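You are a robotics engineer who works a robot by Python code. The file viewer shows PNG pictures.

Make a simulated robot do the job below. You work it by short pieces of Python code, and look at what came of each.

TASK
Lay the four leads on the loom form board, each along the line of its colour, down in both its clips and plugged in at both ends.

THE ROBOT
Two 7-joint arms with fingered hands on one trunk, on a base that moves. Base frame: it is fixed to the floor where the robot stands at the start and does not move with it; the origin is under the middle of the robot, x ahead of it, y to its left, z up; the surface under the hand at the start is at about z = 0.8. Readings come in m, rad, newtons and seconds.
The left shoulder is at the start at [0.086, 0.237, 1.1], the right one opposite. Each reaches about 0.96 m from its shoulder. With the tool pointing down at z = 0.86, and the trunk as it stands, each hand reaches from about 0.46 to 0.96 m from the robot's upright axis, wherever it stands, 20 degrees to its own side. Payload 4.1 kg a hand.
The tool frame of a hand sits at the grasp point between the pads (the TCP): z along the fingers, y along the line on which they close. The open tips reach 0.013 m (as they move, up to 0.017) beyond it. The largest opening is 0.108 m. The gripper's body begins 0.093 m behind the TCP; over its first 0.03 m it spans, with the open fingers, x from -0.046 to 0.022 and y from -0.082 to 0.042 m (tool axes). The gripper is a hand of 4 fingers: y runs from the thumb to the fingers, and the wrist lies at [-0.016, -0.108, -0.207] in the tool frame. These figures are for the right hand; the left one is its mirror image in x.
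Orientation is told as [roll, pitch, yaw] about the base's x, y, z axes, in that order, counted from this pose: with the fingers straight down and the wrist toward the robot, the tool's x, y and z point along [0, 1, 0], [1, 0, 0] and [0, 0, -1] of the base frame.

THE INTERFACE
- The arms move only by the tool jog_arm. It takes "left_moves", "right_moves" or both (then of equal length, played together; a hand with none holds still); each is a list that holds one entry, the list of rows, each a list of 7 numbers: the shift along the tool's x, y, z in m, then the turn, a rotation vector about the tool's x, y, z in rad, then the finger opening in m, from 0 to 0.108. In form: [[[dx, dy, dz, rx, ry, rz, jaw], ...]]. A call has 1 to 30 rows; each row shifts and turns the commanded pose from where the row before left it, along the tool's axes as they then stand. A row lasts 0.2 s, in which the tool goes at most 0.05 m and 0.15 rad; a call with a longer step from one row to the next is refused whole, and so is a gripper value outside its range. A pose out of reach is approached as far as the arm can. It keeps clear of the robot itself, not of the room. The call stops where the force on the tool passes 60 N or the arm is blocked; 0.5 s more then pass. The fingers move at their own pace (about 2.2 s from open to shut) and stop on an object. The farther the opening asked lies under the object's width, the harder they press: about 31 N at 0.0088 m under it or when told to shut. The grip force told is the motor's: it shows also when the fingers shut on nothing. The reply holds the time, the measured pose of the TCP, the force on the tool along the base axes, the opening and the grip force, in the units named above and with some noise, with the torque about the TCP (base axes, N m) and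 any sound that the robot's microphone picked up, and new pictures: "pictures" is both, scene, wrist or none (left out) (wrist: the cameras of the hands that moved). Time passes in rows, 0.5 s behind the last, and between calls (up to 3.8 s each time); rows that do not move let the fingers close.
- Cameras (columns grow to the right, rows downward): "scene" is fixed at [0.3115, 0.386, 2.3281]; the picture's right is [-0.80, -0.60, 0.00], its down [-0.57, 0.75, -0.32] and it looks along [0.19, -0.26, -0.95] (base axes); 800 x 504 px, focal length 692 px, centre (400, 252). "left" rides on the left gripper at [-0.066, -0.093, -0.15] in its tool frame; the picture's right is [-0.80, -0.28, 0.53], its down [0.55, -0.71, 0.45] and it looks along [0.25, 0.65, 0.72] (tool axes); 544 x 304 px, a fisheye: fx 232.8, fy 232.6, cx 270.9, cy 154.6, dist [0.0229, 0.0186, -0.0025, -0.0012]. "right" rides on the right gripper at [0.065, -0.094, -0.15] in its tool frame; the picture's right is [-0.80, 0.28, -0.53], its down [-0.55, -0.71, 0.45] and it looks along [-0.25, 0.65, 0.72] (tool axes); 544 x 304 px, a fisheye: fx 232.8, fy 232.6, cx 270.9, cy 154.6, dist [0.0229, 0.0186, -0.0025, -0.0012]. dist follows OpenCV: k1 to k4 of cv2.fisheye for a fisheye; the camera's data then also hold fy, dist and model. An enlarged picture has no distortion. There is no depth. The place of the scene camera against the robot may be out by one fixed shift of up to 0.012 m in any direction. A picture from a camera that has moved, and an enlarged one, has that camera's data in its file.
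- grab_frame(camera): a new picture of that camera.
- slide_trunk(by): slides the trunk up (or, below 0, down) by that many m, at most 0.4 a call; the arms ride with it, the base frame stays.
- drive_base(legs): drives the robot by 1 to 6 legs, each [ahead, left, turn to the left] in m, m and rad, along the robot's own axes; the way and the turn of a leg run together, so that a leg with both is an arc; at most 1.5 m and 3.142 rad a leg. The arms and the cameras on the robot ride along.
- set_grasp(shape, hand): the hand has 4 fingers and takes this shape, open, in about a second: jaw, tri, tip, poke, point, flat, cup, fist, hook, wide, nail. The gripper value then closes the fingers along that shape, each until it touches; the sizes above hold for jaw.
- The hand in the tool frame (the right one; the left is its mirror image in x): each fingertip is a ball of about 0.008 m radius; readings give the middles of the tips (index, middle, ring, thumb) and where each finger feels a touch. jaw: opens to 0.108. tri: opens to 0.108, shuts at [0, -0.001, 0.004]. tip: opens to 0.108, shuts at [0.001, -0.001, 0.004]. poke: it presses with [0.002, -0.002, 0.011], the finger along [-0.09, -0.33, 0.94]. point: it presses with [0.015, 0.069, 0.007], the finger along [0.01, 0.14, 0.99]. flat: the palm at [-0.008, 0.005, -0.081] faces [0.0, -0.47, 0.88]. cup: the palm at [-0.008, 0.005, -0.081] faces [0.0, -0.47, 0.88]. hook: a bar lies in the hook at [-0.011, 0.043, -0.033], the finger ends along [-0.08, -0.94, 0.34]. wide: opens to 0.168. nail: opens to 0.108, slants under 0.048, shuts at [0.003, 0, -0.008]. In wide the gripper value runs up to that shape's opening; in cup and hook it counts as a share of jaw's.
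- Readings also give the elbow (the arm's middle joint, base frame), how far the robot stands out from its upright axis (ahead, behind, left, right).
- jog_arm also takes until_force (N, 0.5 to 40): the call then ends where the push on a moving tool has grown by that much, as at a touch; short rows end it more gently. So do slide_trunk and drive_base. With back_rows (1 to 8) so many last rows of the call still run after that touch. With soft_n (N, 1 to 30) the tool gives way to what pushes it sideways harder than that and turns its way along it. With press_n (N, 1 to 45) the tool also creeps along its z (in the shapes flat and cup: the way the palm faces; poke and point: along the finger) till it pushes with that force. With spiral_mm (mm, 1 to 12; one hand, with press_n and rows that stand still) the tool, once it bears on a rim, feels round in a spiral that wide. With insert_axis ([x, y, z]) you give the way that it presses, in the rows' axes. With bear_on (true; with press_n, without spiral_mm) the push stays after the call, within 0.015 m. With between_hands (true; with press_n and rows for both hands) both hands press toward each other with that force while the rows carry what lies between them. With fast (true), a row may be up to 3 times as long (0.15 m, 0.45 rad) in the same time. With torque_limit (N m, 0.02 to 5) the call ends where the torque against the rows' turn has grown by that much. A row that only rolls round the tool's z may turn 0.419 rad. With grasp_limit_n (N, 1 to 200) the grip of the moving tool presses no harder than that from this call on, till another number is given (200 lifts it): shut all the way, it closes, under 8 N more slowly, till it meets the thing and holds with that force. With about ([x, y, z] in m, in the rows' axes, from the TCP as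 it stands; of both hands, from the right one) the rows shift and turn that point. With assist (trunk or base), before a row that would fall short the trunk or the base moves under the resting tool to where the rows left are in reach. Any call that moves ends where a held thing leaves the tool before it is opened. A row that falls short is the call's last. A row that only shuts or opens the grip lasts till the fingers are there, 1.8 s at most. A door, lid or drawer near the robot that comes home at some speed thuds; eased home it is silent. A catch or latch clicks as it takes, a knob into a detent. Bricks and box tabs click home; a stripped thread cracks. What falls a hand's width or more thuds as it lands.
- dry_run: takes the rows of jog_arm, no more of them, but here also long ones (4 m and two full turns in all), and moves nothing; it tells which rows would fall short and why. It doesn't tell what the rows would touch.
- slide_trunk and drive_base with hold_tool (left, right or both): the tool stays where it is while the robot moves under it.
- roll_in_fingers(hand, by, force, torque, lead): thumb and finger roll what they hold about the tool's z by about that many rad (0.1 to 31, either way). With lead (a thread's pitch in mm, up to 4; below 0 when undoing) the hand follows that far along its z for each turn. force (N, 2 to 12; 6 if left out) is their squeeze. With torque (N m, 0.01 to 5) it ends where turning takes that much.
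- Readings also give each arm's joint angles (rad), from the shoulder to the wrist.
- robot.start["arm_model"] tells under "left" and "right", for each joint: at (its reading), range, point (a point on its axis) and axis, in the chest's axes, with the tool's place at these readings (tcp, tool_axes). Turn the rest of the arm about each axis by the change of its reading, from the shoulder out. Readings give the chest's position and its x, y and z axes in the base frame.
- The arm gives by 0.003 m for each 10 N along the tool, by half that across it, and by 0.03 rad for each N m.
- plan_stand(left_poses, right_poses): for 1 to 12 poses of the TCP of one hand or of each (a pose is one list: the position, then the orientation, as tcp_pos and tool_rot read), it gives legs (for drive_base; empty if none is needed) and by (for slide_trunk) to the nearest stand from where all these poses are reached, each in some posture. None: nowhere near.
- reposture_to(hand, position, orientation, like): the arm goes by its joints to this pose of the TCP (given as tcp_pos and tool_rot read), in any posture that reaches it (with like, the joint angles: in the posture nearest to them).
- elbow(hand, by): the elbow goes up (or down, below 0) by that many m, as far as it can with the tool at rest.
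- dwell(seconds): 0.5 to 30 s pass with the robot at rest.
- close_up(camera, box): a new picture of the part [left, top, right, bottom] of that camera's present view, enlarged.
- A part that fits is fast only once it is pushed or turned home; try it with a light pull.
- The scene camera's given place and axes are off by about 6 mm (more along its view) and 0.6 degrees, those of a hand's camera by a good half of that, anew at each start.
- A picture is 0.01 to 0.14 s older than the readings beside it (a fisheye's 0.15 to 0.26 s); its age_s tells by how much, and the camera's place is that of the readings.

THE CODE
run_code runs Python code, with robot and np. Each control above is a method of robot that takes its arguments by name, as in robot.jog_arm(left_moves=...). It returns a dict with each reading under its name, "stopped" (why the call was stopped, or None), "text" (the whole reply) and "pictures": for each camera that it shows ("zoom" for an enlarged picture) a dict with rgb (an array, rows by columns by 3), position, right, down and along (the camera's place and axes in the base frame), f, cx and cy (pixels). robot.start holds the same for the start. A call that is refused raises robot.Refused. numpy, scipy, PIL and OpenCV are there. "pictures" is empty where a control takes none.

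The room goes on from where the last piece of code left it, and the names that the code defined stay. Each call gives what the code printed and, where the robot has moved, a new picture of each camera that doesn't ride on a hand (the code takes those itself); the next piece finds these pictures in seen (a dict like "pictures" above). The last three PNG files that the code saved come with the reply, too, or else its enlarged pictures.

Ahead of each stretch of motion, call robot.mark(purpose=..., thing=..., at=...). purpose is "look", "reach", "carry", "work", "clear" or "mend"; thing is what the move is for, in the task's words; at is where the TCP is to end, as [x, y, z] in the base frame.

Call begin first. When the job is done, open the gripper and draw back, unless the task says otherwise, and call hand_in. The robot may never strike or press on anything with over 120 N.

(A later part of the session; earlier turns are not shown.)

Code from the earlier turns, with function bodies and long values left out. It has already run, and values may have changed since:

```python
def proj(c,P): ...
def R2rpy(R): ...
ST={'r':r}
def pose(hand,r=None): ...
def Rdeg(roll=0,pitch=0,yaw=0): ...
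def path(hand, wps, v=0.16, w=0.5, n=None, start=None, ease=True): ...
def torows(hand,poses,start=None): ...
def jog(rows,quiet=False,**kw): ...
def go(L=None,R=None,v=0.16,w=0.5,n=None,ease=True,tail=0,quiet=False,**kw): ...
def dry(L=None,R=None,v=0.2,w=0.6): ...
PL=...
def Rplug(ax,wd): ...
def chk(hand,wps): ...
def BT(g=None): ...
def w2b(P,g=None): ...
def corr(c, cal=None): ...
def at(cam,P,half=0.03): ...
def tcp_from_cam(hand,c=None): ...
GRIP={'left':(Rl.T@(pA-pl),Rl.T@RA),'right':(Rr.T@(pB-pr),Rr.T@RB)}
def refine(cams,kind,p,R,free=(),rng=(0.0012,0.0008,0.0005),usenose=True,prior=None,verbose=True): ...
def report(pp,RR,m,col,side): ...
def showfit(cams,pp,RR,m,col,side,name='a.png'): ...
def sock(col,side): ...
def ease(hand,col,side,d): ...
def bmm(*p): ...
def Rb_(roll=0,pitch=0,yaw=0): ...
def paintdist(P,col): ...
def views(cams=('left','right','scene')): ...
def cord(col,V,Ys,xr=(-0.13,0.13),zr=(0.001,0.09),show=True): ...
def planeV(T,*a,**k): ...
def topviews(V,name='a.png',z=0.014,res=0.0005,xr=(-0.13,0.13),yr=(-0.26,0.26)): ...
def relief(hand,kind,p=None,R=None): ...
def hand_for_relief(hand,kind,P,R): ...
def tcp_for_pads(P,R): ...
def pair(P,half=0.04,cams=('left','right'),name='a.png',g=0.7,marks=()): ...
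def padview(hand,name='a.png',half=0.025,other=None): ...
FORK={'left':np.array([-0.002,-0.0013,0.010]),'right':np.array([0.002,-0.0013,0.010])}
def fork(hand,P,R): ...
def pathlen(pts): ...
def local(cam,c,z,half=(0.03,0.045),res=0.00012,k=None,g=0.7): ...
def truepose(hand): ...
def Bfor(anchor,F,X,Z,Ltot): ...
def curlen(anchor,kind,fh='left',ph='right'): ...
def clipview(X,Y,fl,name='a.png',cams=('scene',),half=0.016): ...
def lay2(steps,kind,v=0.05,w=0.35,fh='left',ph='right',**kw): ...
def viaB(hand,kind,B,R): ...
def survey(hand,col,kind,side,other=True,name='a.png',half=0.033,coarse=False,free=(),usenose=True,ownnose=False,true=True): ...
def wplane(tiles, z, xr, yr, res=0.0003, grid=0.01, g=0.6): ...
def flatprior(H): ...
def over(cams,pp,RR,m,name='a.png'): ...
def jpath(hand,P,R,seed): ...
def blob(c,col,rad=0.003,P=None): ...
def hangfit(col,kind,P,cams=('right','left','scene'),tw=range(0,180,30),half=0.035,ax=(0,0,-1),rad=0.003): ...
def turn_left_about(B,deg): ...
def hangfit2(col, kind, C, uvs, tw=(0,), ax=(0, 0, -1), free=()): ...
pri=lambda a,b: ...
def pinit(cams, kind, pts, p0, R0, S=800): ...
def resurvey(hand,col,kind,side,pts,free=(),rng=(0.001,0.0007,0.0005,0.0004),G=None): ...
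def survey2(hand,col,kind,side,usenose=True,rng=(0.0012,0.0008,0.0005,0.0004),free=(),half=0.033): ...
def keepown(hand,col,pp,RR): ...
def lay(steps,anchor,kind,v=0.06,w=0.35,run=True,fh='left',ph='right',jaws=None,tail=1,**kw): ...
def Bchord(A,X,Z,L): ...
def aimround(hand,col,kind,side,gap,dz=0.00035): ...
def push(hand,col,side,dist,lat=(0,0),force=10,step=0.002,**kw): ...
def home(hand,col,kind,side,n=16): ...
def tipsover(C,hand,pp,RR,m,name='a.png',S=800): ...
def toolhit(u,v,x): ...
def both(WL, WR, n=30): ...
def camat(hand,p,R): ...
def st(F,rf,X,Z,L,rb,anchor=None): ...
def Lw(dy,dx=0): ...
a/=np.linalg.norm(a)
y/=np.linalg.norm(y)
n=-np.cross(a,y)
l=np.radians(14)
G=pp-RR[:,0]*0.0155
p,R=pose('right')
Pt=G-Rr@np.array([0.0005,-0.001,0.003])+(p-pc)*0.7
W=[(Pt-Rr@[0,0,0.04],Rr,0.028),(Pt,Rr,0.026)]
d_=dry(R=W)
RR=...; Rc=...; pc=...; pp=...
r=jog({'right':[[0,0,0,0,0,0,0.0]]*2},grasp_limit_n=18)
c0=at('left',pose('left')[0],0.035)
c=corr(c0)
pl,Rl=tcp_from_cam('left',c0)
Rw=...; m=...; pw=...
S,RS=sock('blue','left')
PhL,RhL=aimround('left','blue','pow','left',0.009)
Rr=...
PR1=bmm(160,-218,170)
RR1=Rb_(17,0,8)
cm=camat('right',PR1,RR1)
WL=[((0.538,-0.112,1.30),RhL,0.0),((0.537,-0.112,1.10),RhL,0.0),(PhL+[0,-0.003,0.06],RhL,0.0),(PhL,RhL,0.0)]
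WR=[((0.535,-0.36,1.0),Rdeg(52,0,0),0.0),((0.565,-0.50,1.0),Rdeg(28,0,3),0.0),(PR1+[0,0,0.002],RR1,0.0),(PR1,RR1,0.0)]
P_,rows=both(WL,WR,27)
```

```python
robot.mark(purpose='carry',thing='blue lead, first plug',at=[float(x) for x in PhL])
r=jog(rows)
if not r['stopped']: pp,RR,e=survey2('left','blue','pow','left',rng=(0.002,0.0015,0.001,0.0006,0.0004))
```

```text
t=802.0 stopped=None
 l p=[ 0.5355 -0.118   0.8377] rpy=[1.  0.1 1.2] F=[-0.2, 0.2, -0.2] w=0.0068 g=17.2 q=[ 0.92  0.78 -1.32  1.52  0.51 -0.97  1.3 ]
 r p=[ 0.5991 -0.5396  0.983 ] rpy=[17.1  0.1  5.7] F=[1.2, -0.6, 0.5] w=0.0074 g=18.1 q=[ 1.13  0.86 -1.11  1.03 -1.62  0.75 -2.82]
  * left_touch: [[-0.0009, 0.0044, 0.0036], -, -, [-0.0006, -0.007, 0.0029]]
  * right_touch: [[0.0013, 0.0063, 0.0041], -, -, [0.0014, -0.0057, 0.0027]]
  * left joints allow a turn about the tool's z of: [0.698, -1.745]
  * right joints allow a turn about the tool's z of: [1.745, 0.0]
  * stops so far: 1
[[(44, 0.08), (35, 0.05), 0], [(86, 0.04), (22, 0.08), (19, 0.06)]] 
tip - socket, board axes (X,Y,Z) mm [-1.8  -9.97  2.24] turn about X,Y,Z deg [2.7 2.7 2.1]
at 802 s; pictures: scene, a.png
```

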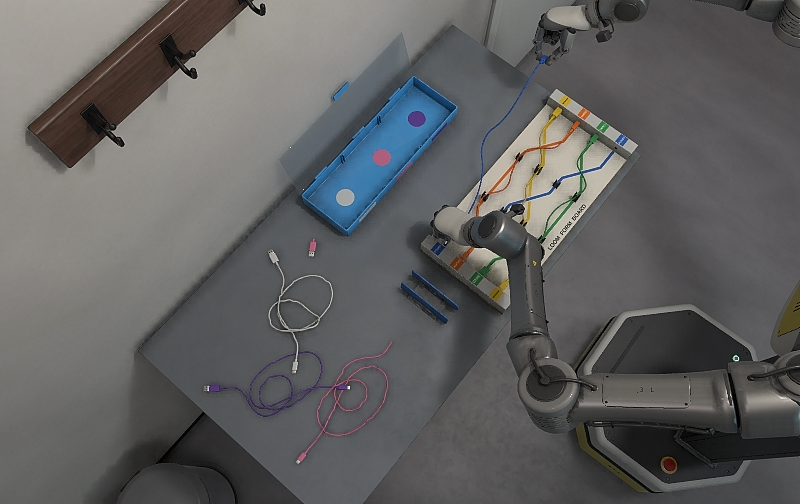

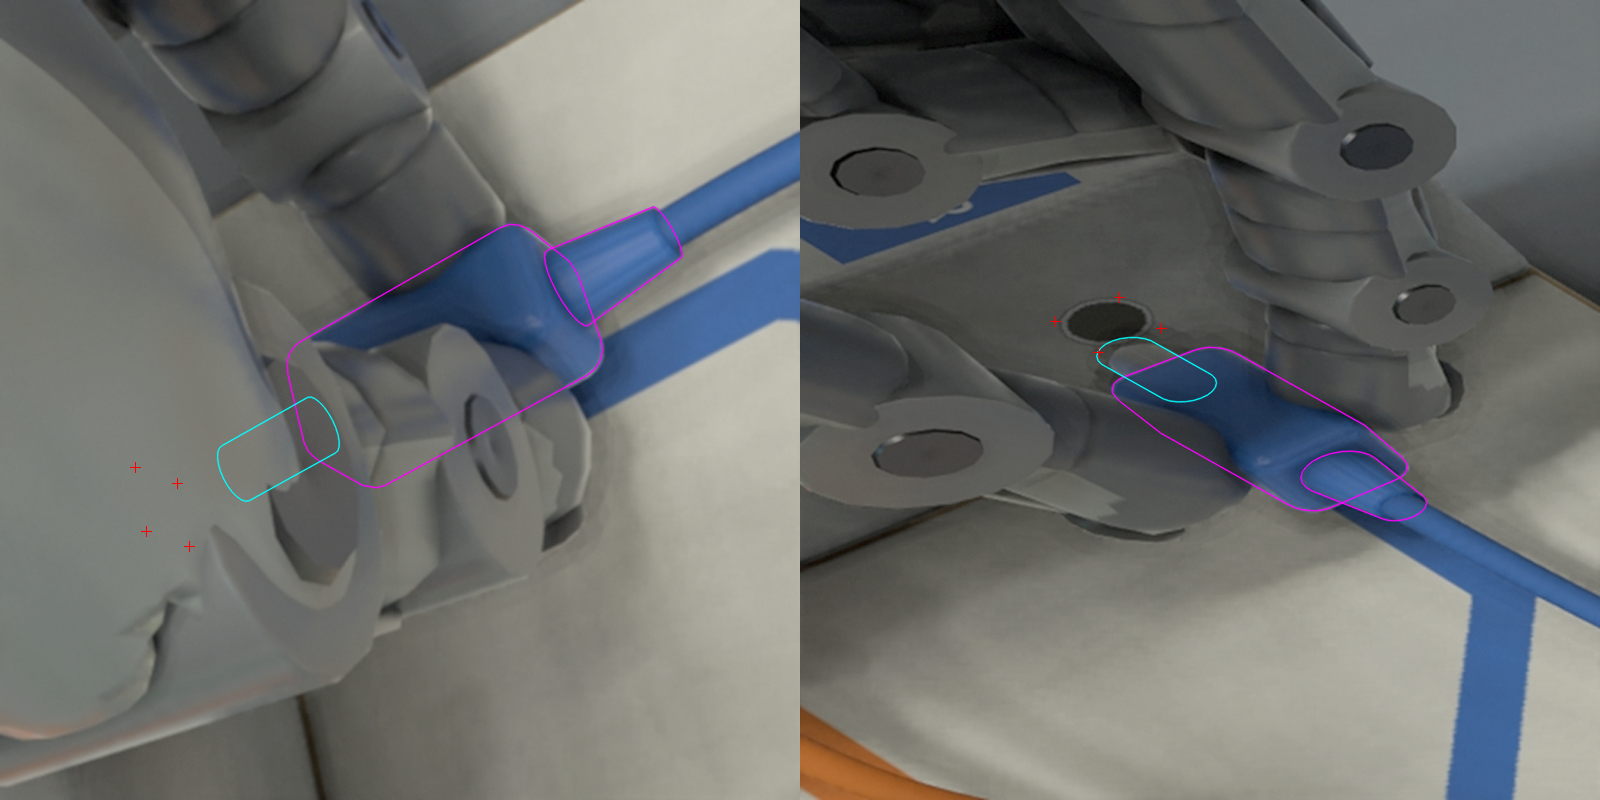

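```python
P,R=aimround('left','blue','pow','left',0.002,dz=0.0006)
robot.mark(purpose='work',thing='blue lead, first plug into its socket',at=[float(x) for x in aimround('left','blue','pow','left',-0.0095)[0]])
r=go(L=[(P,R,0.0)],n=4,tail=2)
pp,RR,e=survey2('left','blue','pow','left')
```

```text
t=803.7 stopped=None
 l p=[ 0.5376 -0.1096  0.837 ] rpy=[-1.7  0.  -0.7] F=[0.4, -0.2, 0.9] w=0.0068 g=16.8 q=[ 0.91  0.81 -1.3   1.52  0.53 -0.88  1.27]
 r p=[ 0.599  -0.5395  0.983 ] rpy=[17.1  0.1  5.7] F=[1.3, 0.1, 0.6] w=0.0074 g=17.8 q=[ 1.13  0.86 -1.11  1.03 -1.62  0.75 -2.82]
  * left_touch: [[-0.0002, 0.0047, 0.0041], -, -, [-0.0007, -0.0077, 0.0032]]
  * right_touch: [[0.0013, 0.0056, 0.004], -, -, [0.0004, -0.0061, 0.0033]]
  * left joints allow a turn about the tool's z of: [0.698, -1.92]
  * stops so far: 1
[[(32, 0.03), (33, 0.06), 0], [(81, 0.05), (18, 0.12), (9, 0.04)]] 
tip - socket, board axes (X,Y,Z) mm [-0.36 -2.72  1.31] turn about X,Y,Z deg [-0.1  2.5  0.3]
at 804 s; pictures: scene, a.png
```

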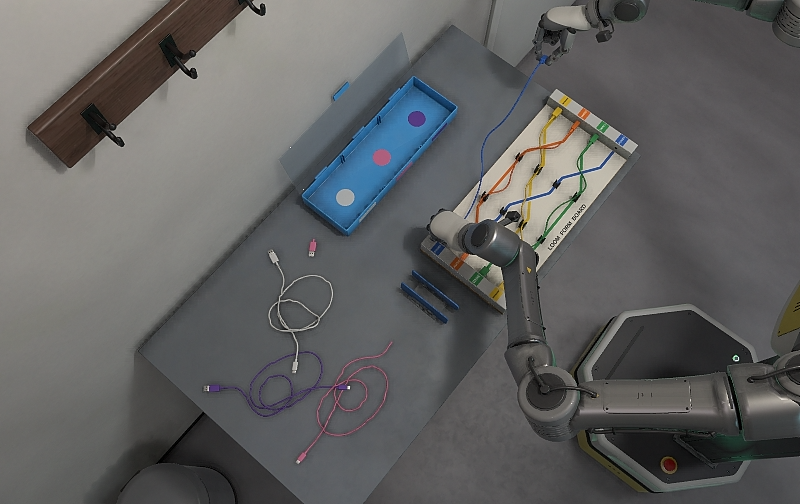

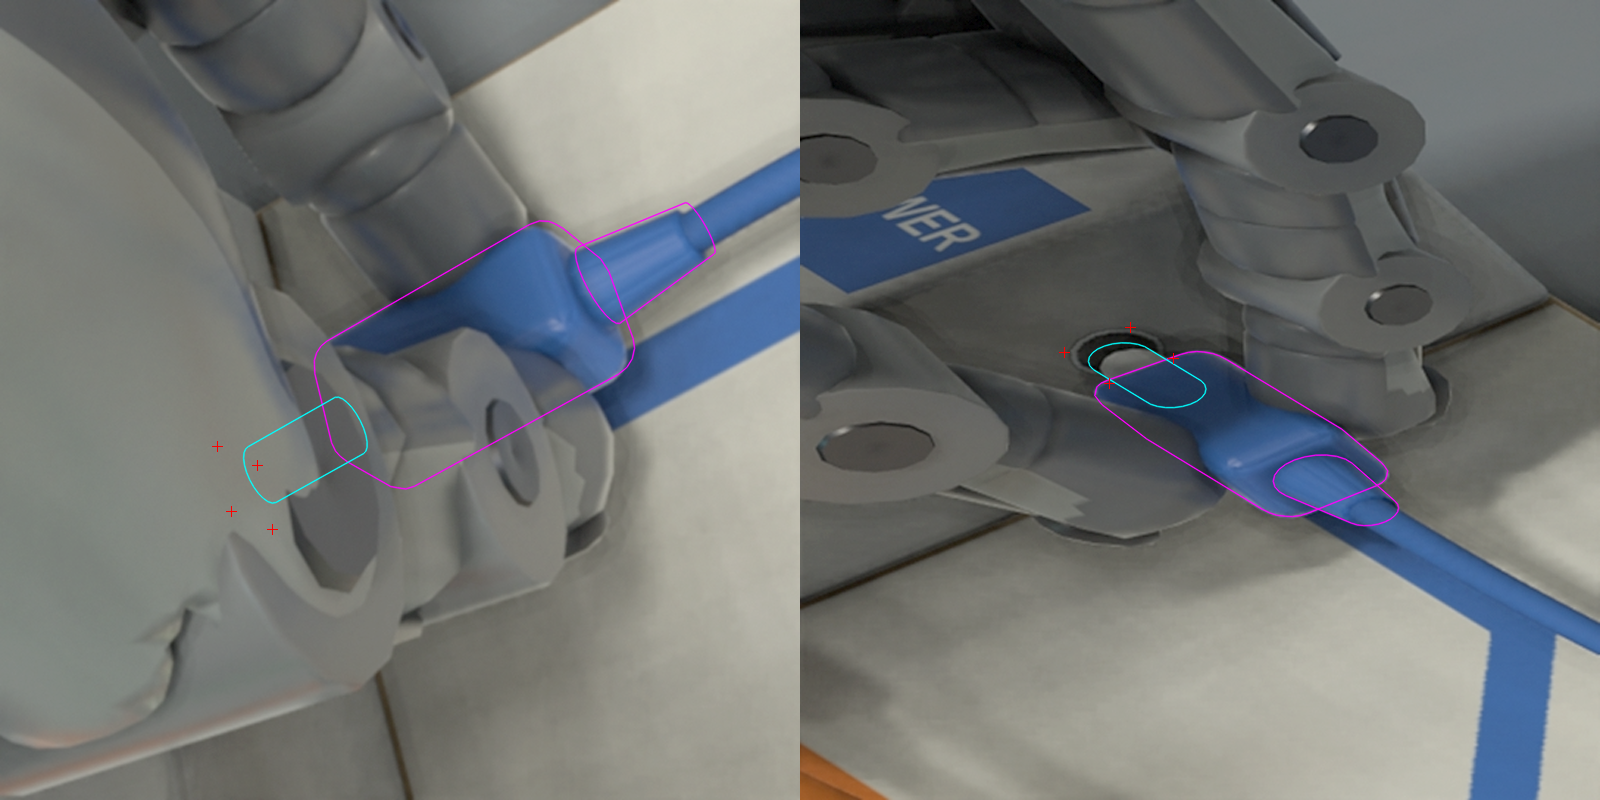

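```python
cams=ST['cams']
p_,R_,m=refine(cams,'pow',pp+BT()[1]@[0,0.001,-0.0007],RR,rng=(0.0008,0.0006,0.0004),usenose=False)
e=report(p_,R_,m,'blue','left'); showfit(cams,p_,R_,m,'blue','left'); keepown('left','blue',p_,R_)
p,R=pose('left'); GRIP['left']=(R.T@(p_-p),R.T@R_)
```

```text
[[(32, 0.04), (34, 0.18), 0], [(81, 0.04), (18, 0.11), 0]] 
tip - socket, board axes (X,Y,Z) mm [-0.3  -2.66  1.24] turn about X,Y,Z deg [-0.2  2.3  0.2]
at 804 s; pictures: a.png
```

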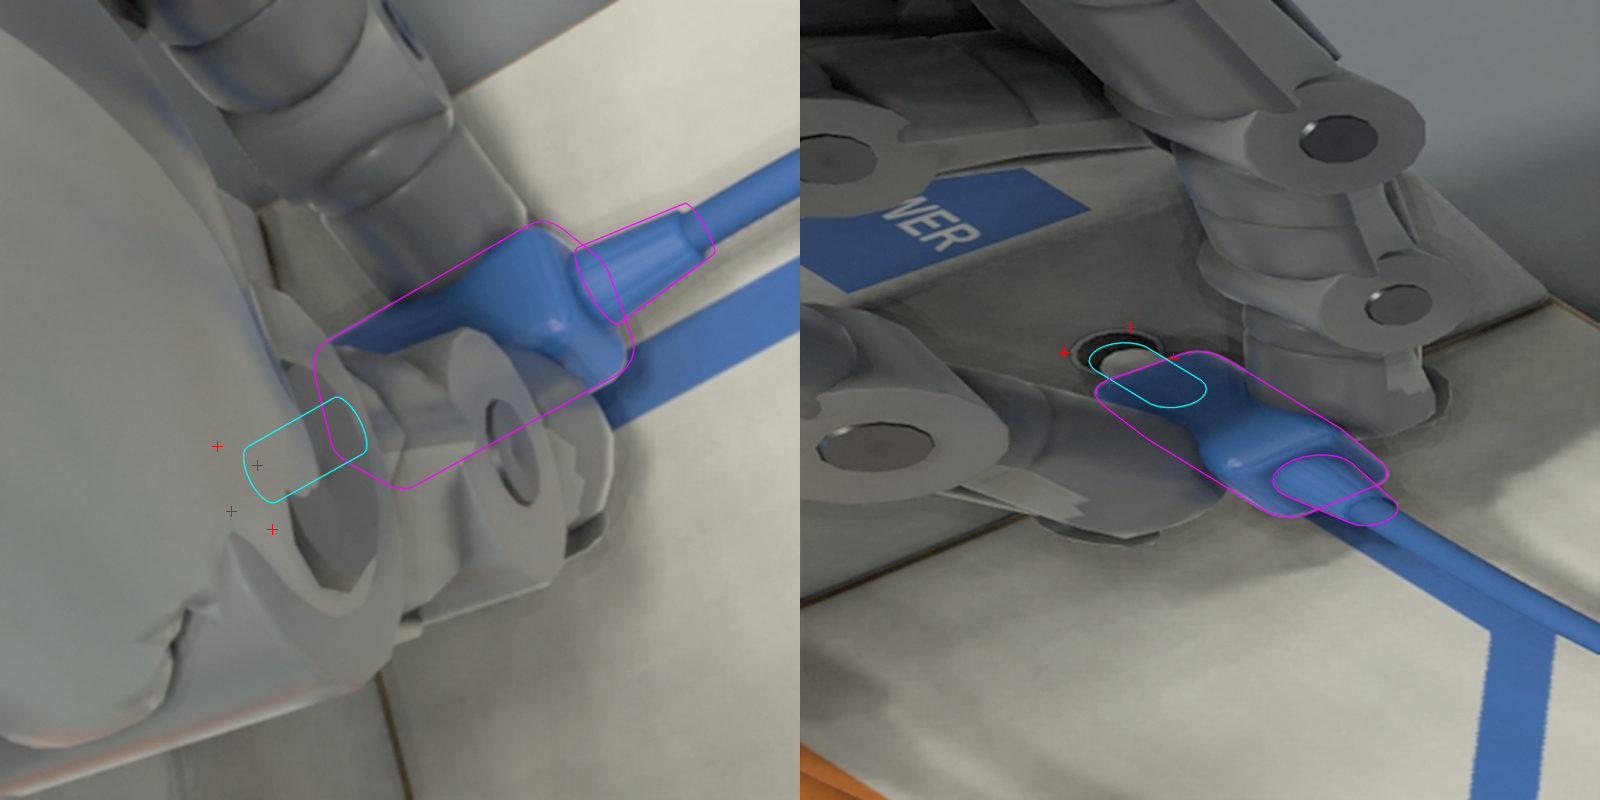

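```python
r=push('left','blue','left',0.0125,lat=(0.0003,-0.0003),force=8)
pp,RR,e=survey2('left','blue','pow','left',usenose=False)
```

```text
t=806.2 stopped=stopped in row 9 (left hand): the force on the tool changed by as much as was asked; the commanded pose now lies on the row's line, as far along as the tool got
 l p=[ 0.5378 -0.1025  0.838 ] rpy=[-2.1 -0.2 -0.9] F=[-0.4, -4.6, 0.8] w=0.0068 g=16.8 q=[ 0.9   0.82 -1.3   1.52  0.55 -0.86  1.25]
 r p=[ 0.599  -0.5397  0.9828] rpy=[17.1  0.1  5.7] F=[0.5, -0.4, -1.0] w=0.0072 g=18.5 q=[ 1.13  0.86 -1.11  1.03 -1.62  0.75 -2.82]
  * left_touch: [[-0.0005, 0.0046, 0.004], -, -, [0.0003, -0.0068, 0.0026]]
  * right_touch: [[0.0005, 0.0057, 0.0036], -, -, [0.0002, -0.0062, 0.0032]]
  * left joints allow a turn about the tool's z of: [0.524, -1.92]
  * stops so far: 1
  * stopped in row 9 (left hand): the force on the tool changed by as much as was asked; the commanded pose now lies on the row's line, as far along as the tool got
moved (board axes) mm [-0.1  7.1  1. ]
[[(34, 0.05), (21, 0.04), 0], [(79, 0.05), (16, 0.08), 0]] 
tip - socket, board axes (X,Y,Z) mm [-0.09  3.24  1.84] turn about X,Y,Z deg [-1.8  2.3  0.8]
at 807 s; pictures: scene, a.png
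```

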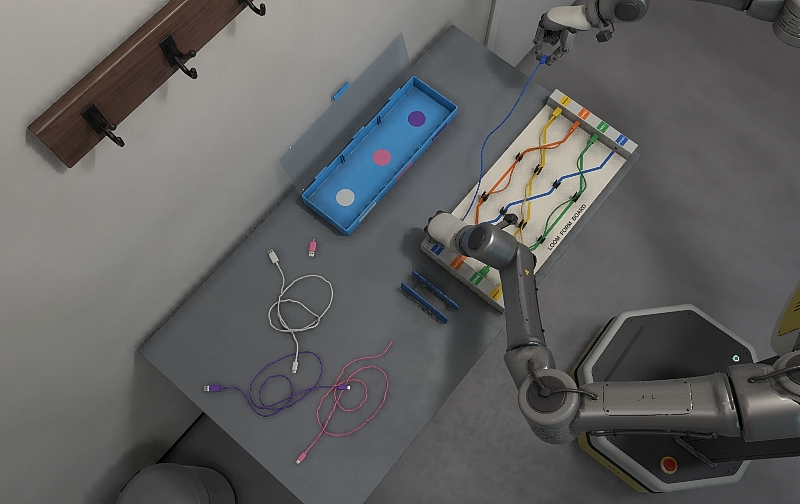

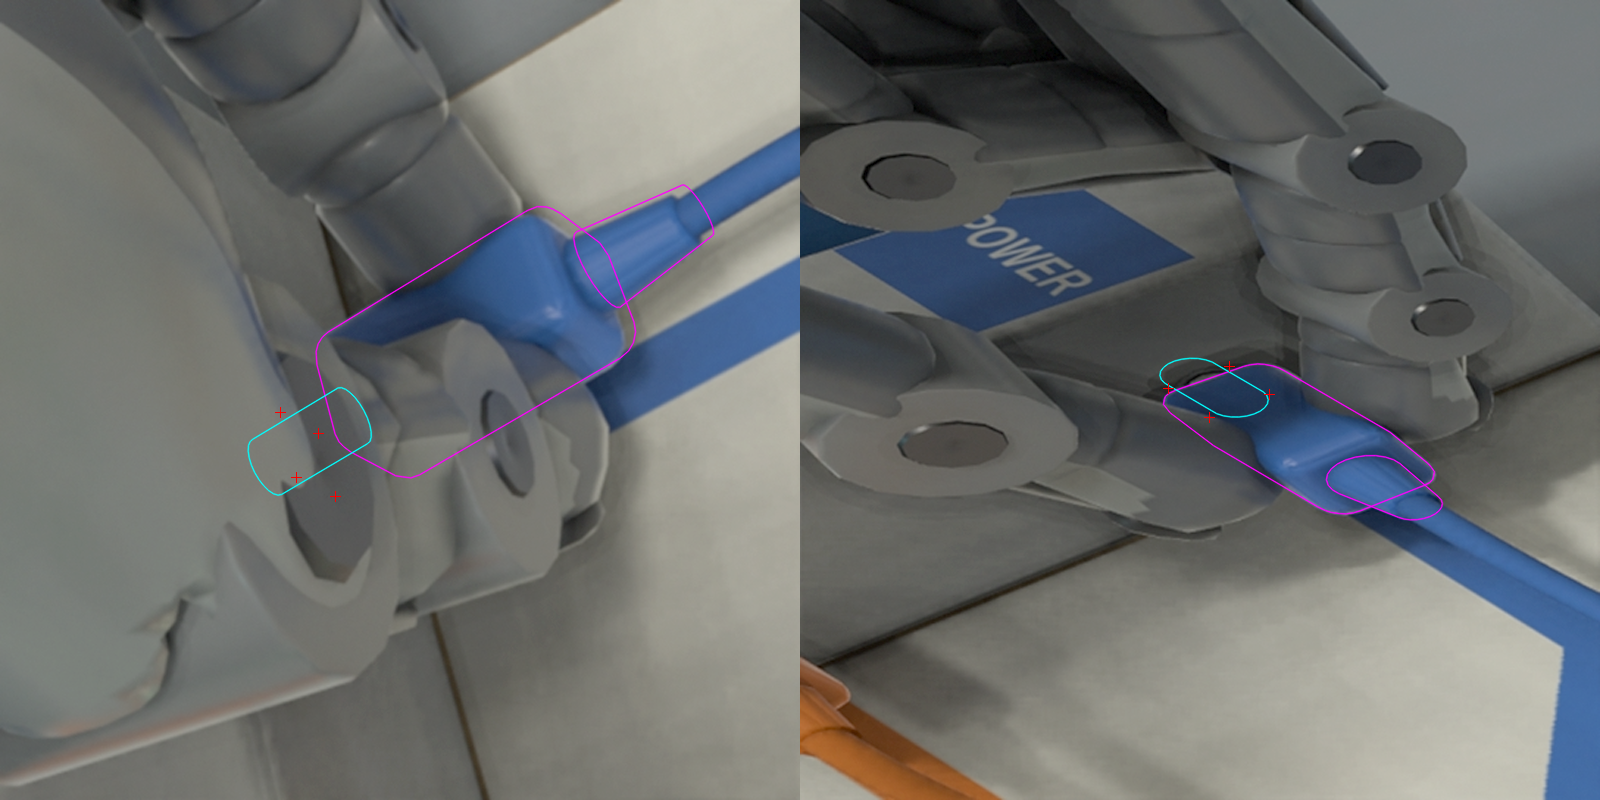

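```python
r=home('left','blue','pow','left',n=17)
```

```text
t=808.1 stopped=None
 l p=[ 0.5384 -0.097   0.8383] rpy=[-2.3 -0.1 -1.1] F=[-1.1, -11.3, 0.7] w=0.0068 g=16.8 q=[ 0.9   0.83 -1.29  1.52  0.55 -0.85  1.24]
 r p=[ 0.5999 -0.5413  0.9822] rpy=[17.1  0.1  5.7] F=[0.1, -0.6, 0.1] w=0.0068 g=18.4 q=[ 1.13  0.86 -1.11  1.03 -1.62  0.75 -2.82]
  * left_touch: [[-0.0016, 0.0043, 0.0035], -, -, [-0.0017, -0.0076, 0.0028]]
  * right_touch: [[0.0009, 0.0063, 0.0035], -, -, [0.0008, -0.0057, 0.0029]]
  * left joints allow a turn about the tool's z of: [0.524, -1.92]
  * heard: snap
  * stops so far: 1
moved (board axes) mm [0.4 5.5 0.3] [-1.04, -9.71, 0.6]
[[(36, 0.04), (23, 0.06), 0], [(84, 0.05), (13, 0.05), 0]] 
tip - socket, board axes (X,Y,Z) mm [-0.02  7.8   1.39] turn about X,Y,Z deg [-2.7  2.8  0.2]
t=809.7 stopped=None
 l p=[ 0.5386 -0.0984  0.8369] rpy=[-1.5 -0.1 -0.6] F=[-0.7, 2.3, 0.4] w=0.0073 g=16.7 q=[ 0.9   0.82 -1.29  1.52  0.54 -0.87  1.25]
 r p=[ 0.5984 -0.5394  0.983 ] rpy=[17.   0.2  5.7] F=[0.3, -0.2, 0.3] w=0.0068 g=18.1 q=[ 1.13  0.86 -1.11  1.03 -1.62  0.75 -2.82]
  * left_touch: [[-0.0012, 0.0047, 0.0037], -, -, [0.0, -0.0065, 0.0026]]
  * right_touch: [[0.0008, 0.0061, 0.0034], -, -, [0.0008, -0.0062, 0.0041]]
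  * left joints allow a turn about the tool's z of: [0.524, -1.92]
  * stops so far: 1
moved (board axes) mm [ 0.3 -1.4 -1.4] mean force [0.12, 0.25, 0.78]
[[(32, 0.04), (24, 0.04), 0], [(83, 0.04), (17, 0.05), 0]] 
tip - socket, board axes (X,Y,Z) mm [0.01 7.85 1.67] turn about X,Y,Z deg [-0.1  2.3  0.6]
at 810 s; pictures: scene, a.png
```

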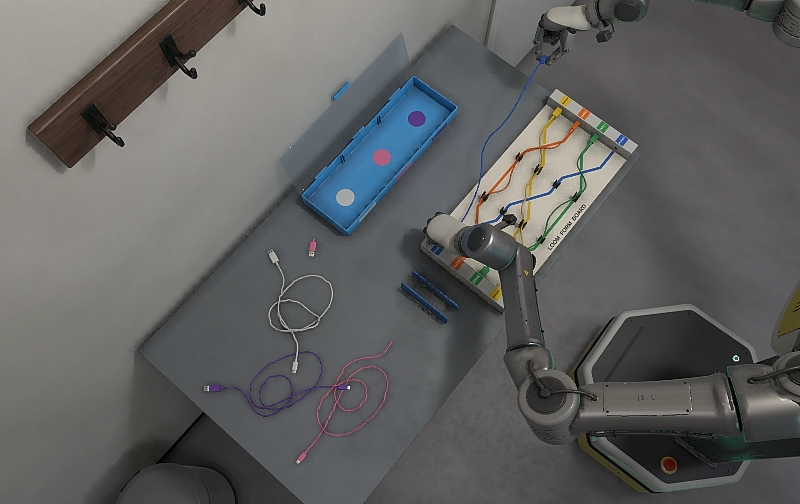

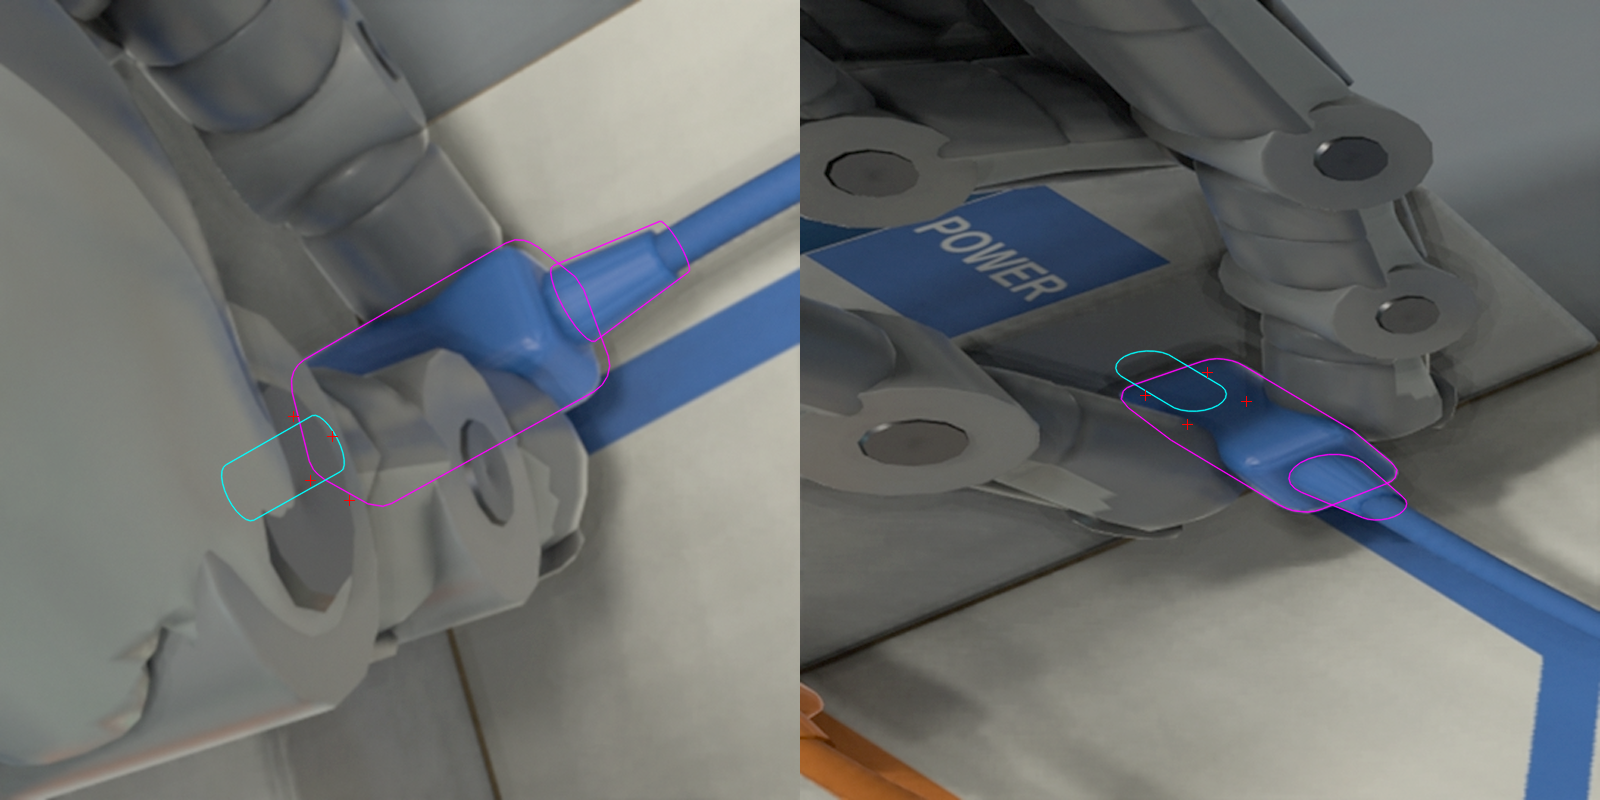

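```python
A=(82.8,197.5,17.4)
robot.mark(purpose='clear',thing='blue lead, first plug',at=[float(x) for x in bmm(82,195,80)])
p,R=pose('left'); up_=BT()[1]@np.array([0,-0.25,1.0]); S,RS=sock('blue','left')
rows={'left':[[*map(float,R.T@RS[:,0]*0.0008),0,0,0,0.0],[0,0,0,0,0,0,0.026],[0,0,0,0,0,0,0.026]]+torows('left',path('left',[(p+up_*0.004,R,0.026),(p+up_*0.055,Rb_(-3,0,-3),0.026)],v=0.08))}
for q in rows['left'][1:]: q[6]=0.026
rows['left']=rows['left'][1:]; rows['left'][0][:3]=[float(x) for x in R.T@RS[:,0]*0.0008]
r=jog(rows,grasp_limit_n=2.5)
robot.mark(purpose='carry',thing='blue lead, cord to its first clip',at=[float(x) for x in bmm(52,92,60)])
steps=[((78,165,88),(-4,0,-6),Bchord(A,130,180,450),(8,0,6)),((65,125,84),(-6,0,-10),Bchord(A,35,160,453),(-6,0,5)),((52,92,58),(-8,0,-13),Bchord(A,-65,130,455),(-15,0,2))]
print([np.round(s[2]) for s in steps])
r=lay(steps,[A],'pow',v=0.11,w=0.4,jaws=[0.012,0.0,0.0],tail=3); print(r.get('right_mean force'))
V=views(); topviews(V,'a.png',z=0.03,xr=(-0.12,0.12)); cord('blue',V,[140,130,110,92,68,40,0,-40],xr=(-0.06,0.12))
print('orange'); cord('orange',V,[150,140,130,120],xr=(0.0,0.12),zr=(0.001,0.04)); print('yellow'); cord('yellow',V,[20,0,-20],xr=(-0.04,0.05),zr=(0.001,0.04)); print('green'); cord('green',V,[-120,-135,-150,-170],xr=(-0.1,0.0),zr=(0.001,0.05))
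```

```text
t=812.7 stopped=None
 l p=[ 0.5376 -0.1114  0.891 ] rpy=[-3.2  0.  -5.4] F=[-0.5, 0.2, -0.2] w=0.0272 g=0.1 q=[ 0.96  0.89 -1.26  1.63  0.66 -0.89  1.15]
 r p=[ 0.5985 -0.5396  0.9829] rpy=[17.   0.1  5.7] F=[-0.5, -0.6, 0.1] w=0.0068 g=18.0 q=[ 1.13  0.86 -1.11  1.03 -1.62  0.75 -2.82]
  * right_touch: [[0.0008, 0.0063, 0.0039], -, -, [0.0002, -0.0062, 0.0033]]
  * left joints allow a turn about the tool's z of: [0.524, -2.094]
  * stops so far: 1
[array([ 130., -219.,  180.]), array([  35., -230.,  160.]), array([ -65., -218.,  130.])]
left elbow 1.14 margin 0.83 err 0.0001
right elbow 1.22 margin 0.20 err 0.0002
length [478, 477, 478, 476, 471, 468, 466, 464, 463, 461, 459, 457, 456, 456]
chord [436, 439, 446, 450, 451, 451, 452, 453, 454, 455, 455, 455, 455, 455]
t=816.4 stopped=None
 l p=[ 0.505  -0.2227  0.8828] rpy=[ -7.7   0.1 -15. ] F=[0.2, -0.7, -0.2] w=0.0000 g=2.5 q=[ 0.98  0.77 -1.3   1.68  0.64 -0.86  1.16]
 r p=[ 0.3714 -0.5489  0.946 ] rpy=[-15.    0.1  -0.3] F=[-0.3, -0.4, -0.2] w=0.0068 g=18.0 q=[ 1.23  1.02 -1.38  2.02 -2.42  1.42 -1.84]
  * right_touch: [[0.0011, 0.0062, 0.0038], -, -, [0.0007, -0.0051, 0.0035]]
  * left joints allow a turn about the tool's z of: [0.524, -2.443]
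  * right joints allow a turn about the tool's z of: [5.236, -0.873]
  * stops so far: 1
[0.08, 0.32, -0.13]
Y 140 score 3.0 [(72.9, 15.4, 71.0)]
Y 130 score 3.0 [(69.3, 16.1, 71.0)]
Y 110 score 3.0 [(61.7, 19.0, 61.0)]
Y 92 score 2.0 [(54.1, 23.3, 109.0)]
Y 68 score 2.0 [(44.7, 29.0, 87.0)]
Y 40 score 2.0 [(35.4, 36.0, 59.0)]
Y 0 score 3.0 [(28.7, 45.0, 35.0)]
Y -40 score 3.0 [(11.6, 58.1, 98.0), (17.5, 46.5, 3.0)]
orange
Y 150 score 2.4 [(39.4, 10.7, 29.0)]
Y 140 score 2.4 [(46.8, 9.1, 22.0)]
Y 130 score 2.4 [(59.7, 6.6, 21.0), (54.6, 10.1, 3.0)]
Y 120 score 2.4 [(64.6, 9.5, 18.0)]
yellow
Y 20 score 2.0 [(3.8, 3.0, 31.0)]
Y 0 score 2.0 [(12.3, 3.5, 47.0), (14.1, 19.4, 9.0)]
Y -20 score 3.0 [(24.0, 7.6, 42.0)]
green
Y -120 score 3.0 [(-75.3, 6.0, 40.0)]
Y -135 score 3.0 []
Y -150 score 3.0 [(-32.1, 4.7, 45.0)]
Y -170 score 1.8 [(-28.7, 15.1, 89.0)]
at 816 s; pictures: scene, a.png
```

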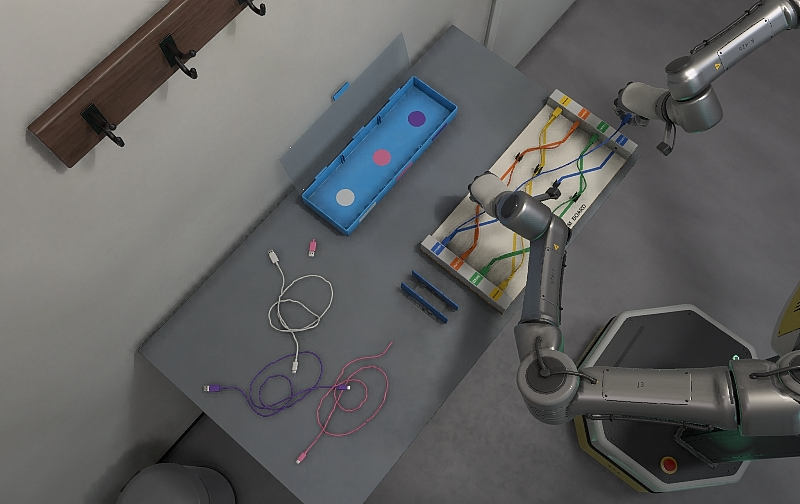

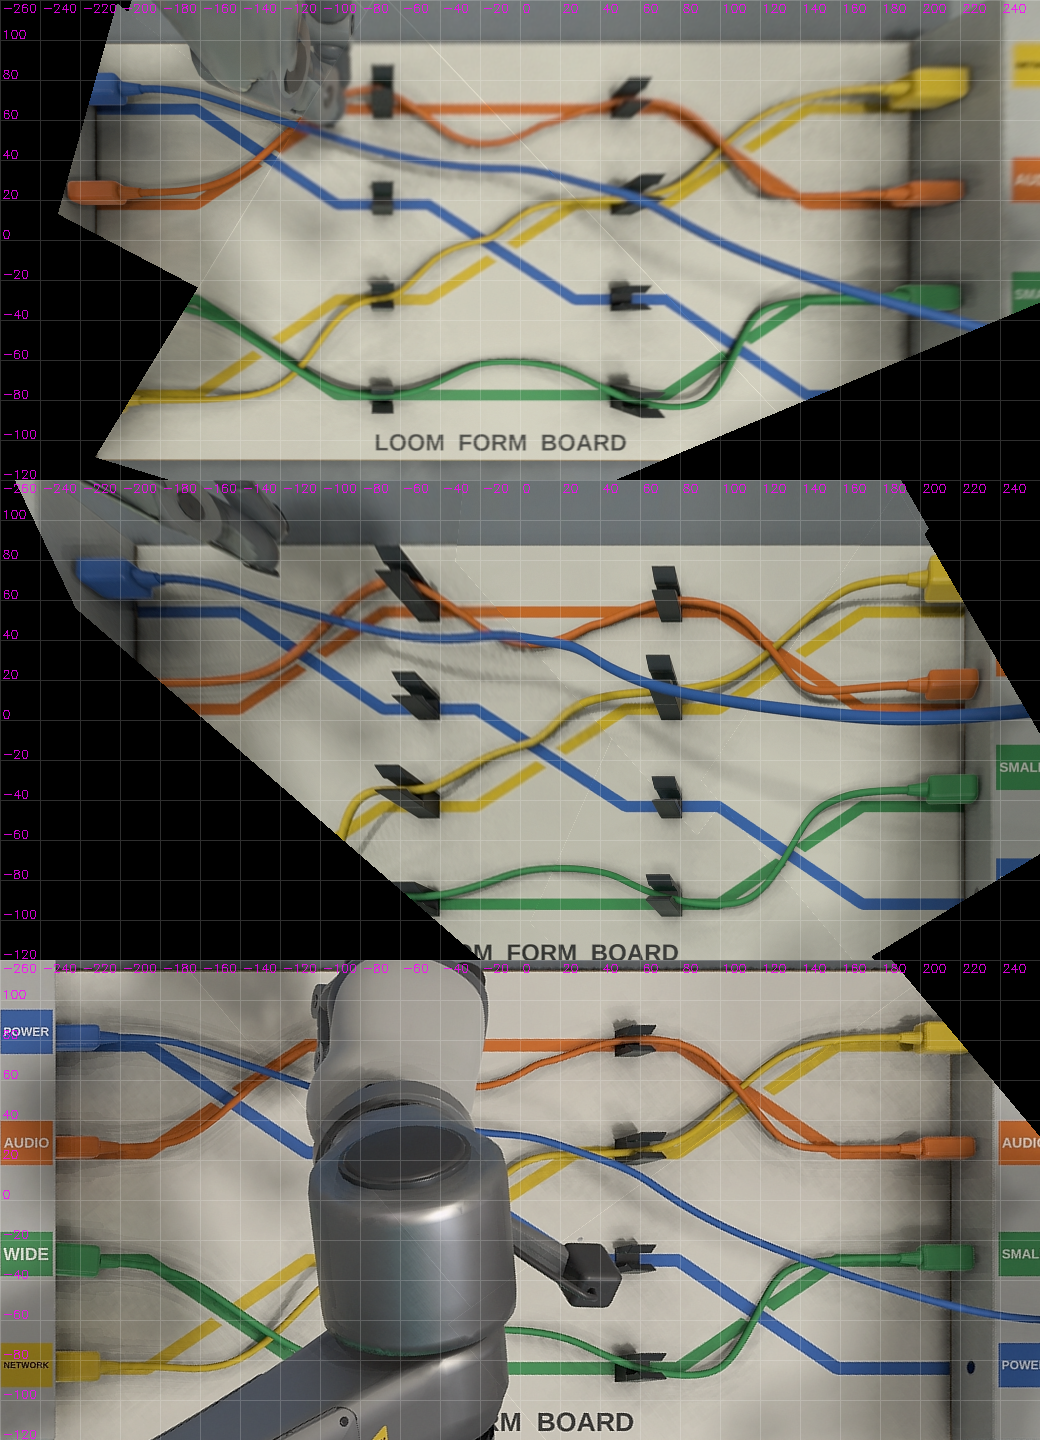

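```python
pt,Rt=truepose('left'); print('left true-read',((pt-pose('left')[0])*1e3).round(1)); pt,Rt=truepose('right'); print('right',((pt-pose('right')[0])*1e3).round(1))
OL=np.array([0.0,0.0,0.8])
robot.mark(purpose='work',thing='blue lead, into its first clip',at=[float(x) for x in bmm(30,92,15)])
steps=[st((50.5,92,42),(-8,1,-13),-68,136,458.5,(-16,0,2)),st((50.5,92,32),(-8,3,-13),-68,140,458.5,(-17,0,2)),st((49.5,92,25),(-8,4,-13),-62,150,459,(-18,0,2)),st((40,92,22.5),(-8,6,-13),-30,160,459.5,(-20,0,2)),st((29.9,92,18),(-8,6,-13),12,165,460,(-20,0,3))]
print([np.round(s[2]) for s in steps])
r=lay(steps,[A],'pow',v=0.05,tail=3); print(r.get('right_mean force'),r.get('left_mean force'))
pt,Rt=truepose('left'); F=w2b(pt+Rt@FORK['left'])*1e3; print('fork',F.round(1))
V=views(('left','scene','right')); cord('blue',V,[140,130,110,75,68,62,40,0,-30,-68],xr=(-0.02,0.09),zr=(0.001,0.11))
pair(bmm(28,80,15),0.04,('left','scene'),'a.png',marks=[bmm(*F)])
```

```text
left true-read [-0.2  0.2 -1.9]
right [-0.6  0.1 -0.4]
[array([ -68., -219.,  136.]), array([ -68., -216.,  140.]), array([ -62., -213.,  150.]), array([ -30., -217.,  160.]), array([  12., -216.,  165.])]
left elbow 1.14 margin 0.86 err 0.0002
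right elbow 1.27 margin 0.44 err 0.0002
length [457, 457, 458, 459, 459, 459, 459, 459, 459, 459, 459, 459, 460, 460]
chord [455, 456, 457, 458, 456, 455, 455, 454, 453, 451, 449, 447, 446, 445]
t=820.1 stopped=None
 l p=[ 0.4833 -0.2209  0.8401] rpy=[ -8.3   5.8 -15.6] F=[1.4, -0.8, 0.0] w=0.0000 g=2.8 q=[ 0.96  0.74 -1.33  1.64  0.72 -0.86  1.11]
 r p=[ 0.4487 -0.5495  0.9826] rpy=[-20.3  -0.2   0.7] F=[-0.9, -0.1, -0.9] w=0.0068 g=17.9 q=[ 1.34  0.95 -1.38  1.78 -2.35  1.4  -2.04]
  * right_touch: [[-0.0001, 0.0061, 0.0042], -, -, [0.0013, -0.0058, 0.0027]]
  * left joints allow a turn about the tool's z of: [0.524, -2.269]
  * right joints allow a turn about the tool's z of: [5.236, -0.698]
  * stops so far: 1
[0.12, 0.16, -0.32] [0.11, -0.18, 0.14]
fork [30.2 91.9 15.9]
Y 140 score 2.0 [(37.1, 75.0, 36.0)]
Y 130 score 2.0 [(57.0, 8.0, 7.0)]
Y 110 score 1.0 []
Y 75 score 2.0 [(31.4, 14.4, 223.0)]
Y 68 score 2.0 [(29.5, 18.7, 322.0)]
Y 62 score 2.0 [(26.9, 24.6, 300.0)]
Y 40 score 2.0 [(27.2, 31.7, 105.0), (17.4, 51.4, 7.0)]
Y 0 score 3.0 [(32.2, 47.8, 37.0)]
Y -30 score 3.0 [(30.4, 63.2, 47.0)]
Y -68 score 3.0 [(19.2, 86.3, 57.0)]
at 828 s; pictures: scene, a.png
```

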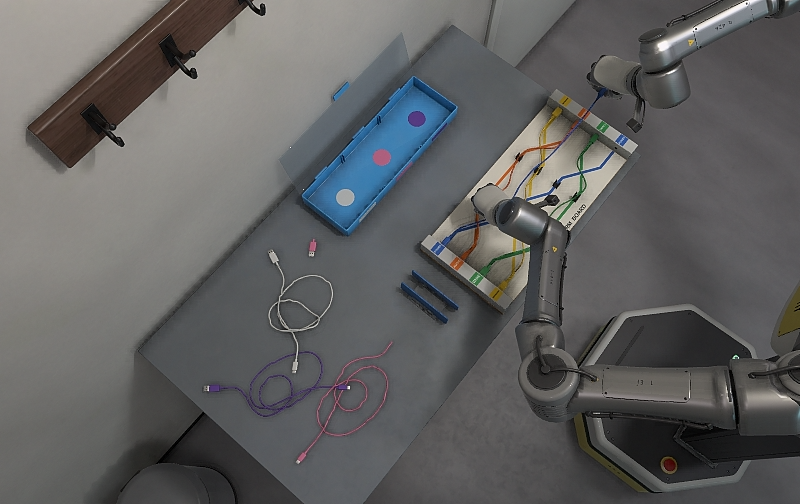

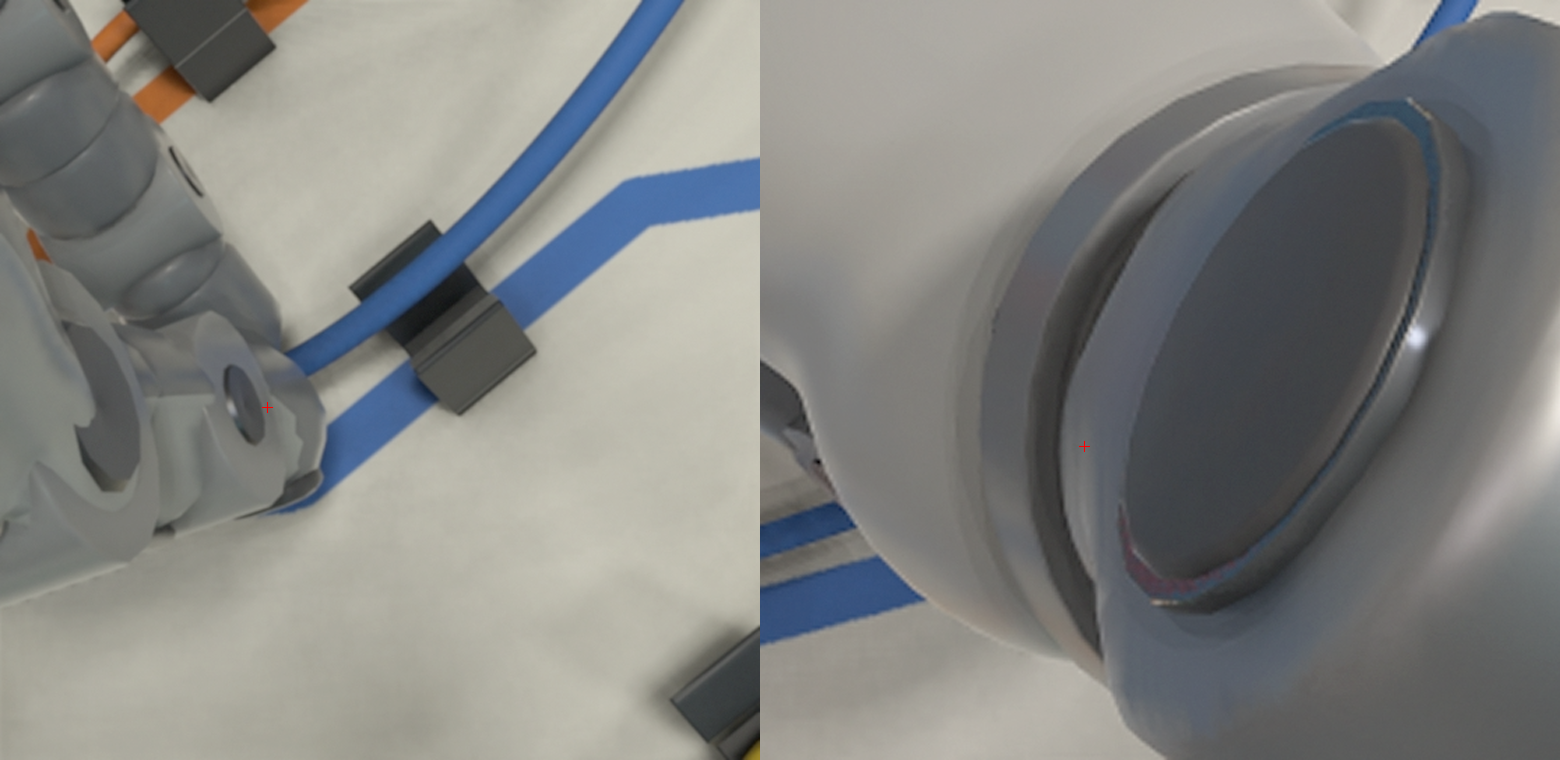

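```python
def getOL():
    pt,Rt=truepose('left'); p,R=pose('left'); return (w2b(p+R@FORK['left'])-w2b(pt+Rt@FORK['left']))*1e3
OL=getOL(); print(OL)
steps=[st((29.4,91,10),(-8,5,-13),17,135,460.5,(-20,0,3)),st((29.3,90,4.3),(-6,4,-13),20,105,460.5,(-19,0,3)),st((29.3,90,4.0),(-6,4,-13),17,92,460,(-18,0,3))]
print([np.round(s[2]) for s in steps])
r=lay(steps,[A],'pow',v=0.045,tail=3); print(r.get('right_mean force'),r.get('left_mean force'))
pt,Rt=truepose('left'); F=w2b(pt+Rt@FORK['left'])*1e3; print('fork',F.round(1))
V=views(('left','scene','right')); cord('blue',V,[130,55,40,20,0,-30,-55,-68,-80],xr=(-0.02,0.09),zr=(0.001,0.11))
clipview(27.6,68.4,1.5,'a.png',('left',),half=0.028)
```

```text
[0.14088861 0.81582805 1.15322532]
[array([  17., -226.,  135.]), array([  20., -234.,  105.]), array([  17., -237.,   92.])]
left elbow 1.12 margin 0.90 err 0.0002
right elbow 1.25 margin 0.42 err 0.0001
length [460, 460, 460, 460, 460, 460, 460, 460, 460, 460, 460]
chord [445, 445, 445, 445, 445, 445, 445, 445, 445, 446, 446]
t=838.3 stopped=None
 l p=[ 0.4801 -0.2245  0.8295] rpy=[ -6.    4.  -15.1] F=[-0.1, 0.2, 0.9] w=0.0000 g=2.5 q=[ 0.92  0.72 -1.33  1.64  0.62 -0.88  1.15]
 r p=[ 0.4532 -0.5708  0.9082] rpy=[-17.8   0.1   0.9] F=[0.5, 0.2, -0.1] w=0.0068 g=17.9 q=[ 1.22  0.95 -1.41  1.71 -2.44  1.24 -2.02]
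  * right_touch: [[0.0012, 0.0054, 0.0041], -, -, [0.0007, -0.0062, 0.003]]
  * left joints allow a turn about the tool's z of: [0.524, -2.269]
  * right joints allow a turn about the tool's z of: [5.411, -0.698]
  * stops so far: 1
[0.37, -0.03, 0.05] [0.14, 0.03, 0.04]
fork [28.9 89.6  4.2]
Y 130 score 1.0 []
Y 55 score 2.0 [(30.2, 3.1, 3.0)]
Y 40 score 2.0 [(27.6, 8.6, 55.0), (88.0, 108.4, 30.0)]
Y 20 score 3.0 [(31.9, 7.9, 34.0)]
Y 0 score 3.0 [(35.8, 10.4, 41.0)]
Y -30 score 3.0 [(35.2, 18.2, 45.0)]
Y -55 score 3.0 [(29.5, 27.8, 89.0)]
Y -68 score 3.0 [(26.8, 28.3, 94.0)]
Y -80 score 3.0 [(21.8, 36.4, 55.0)]
at 838 s; pictures: scene, a.png
```

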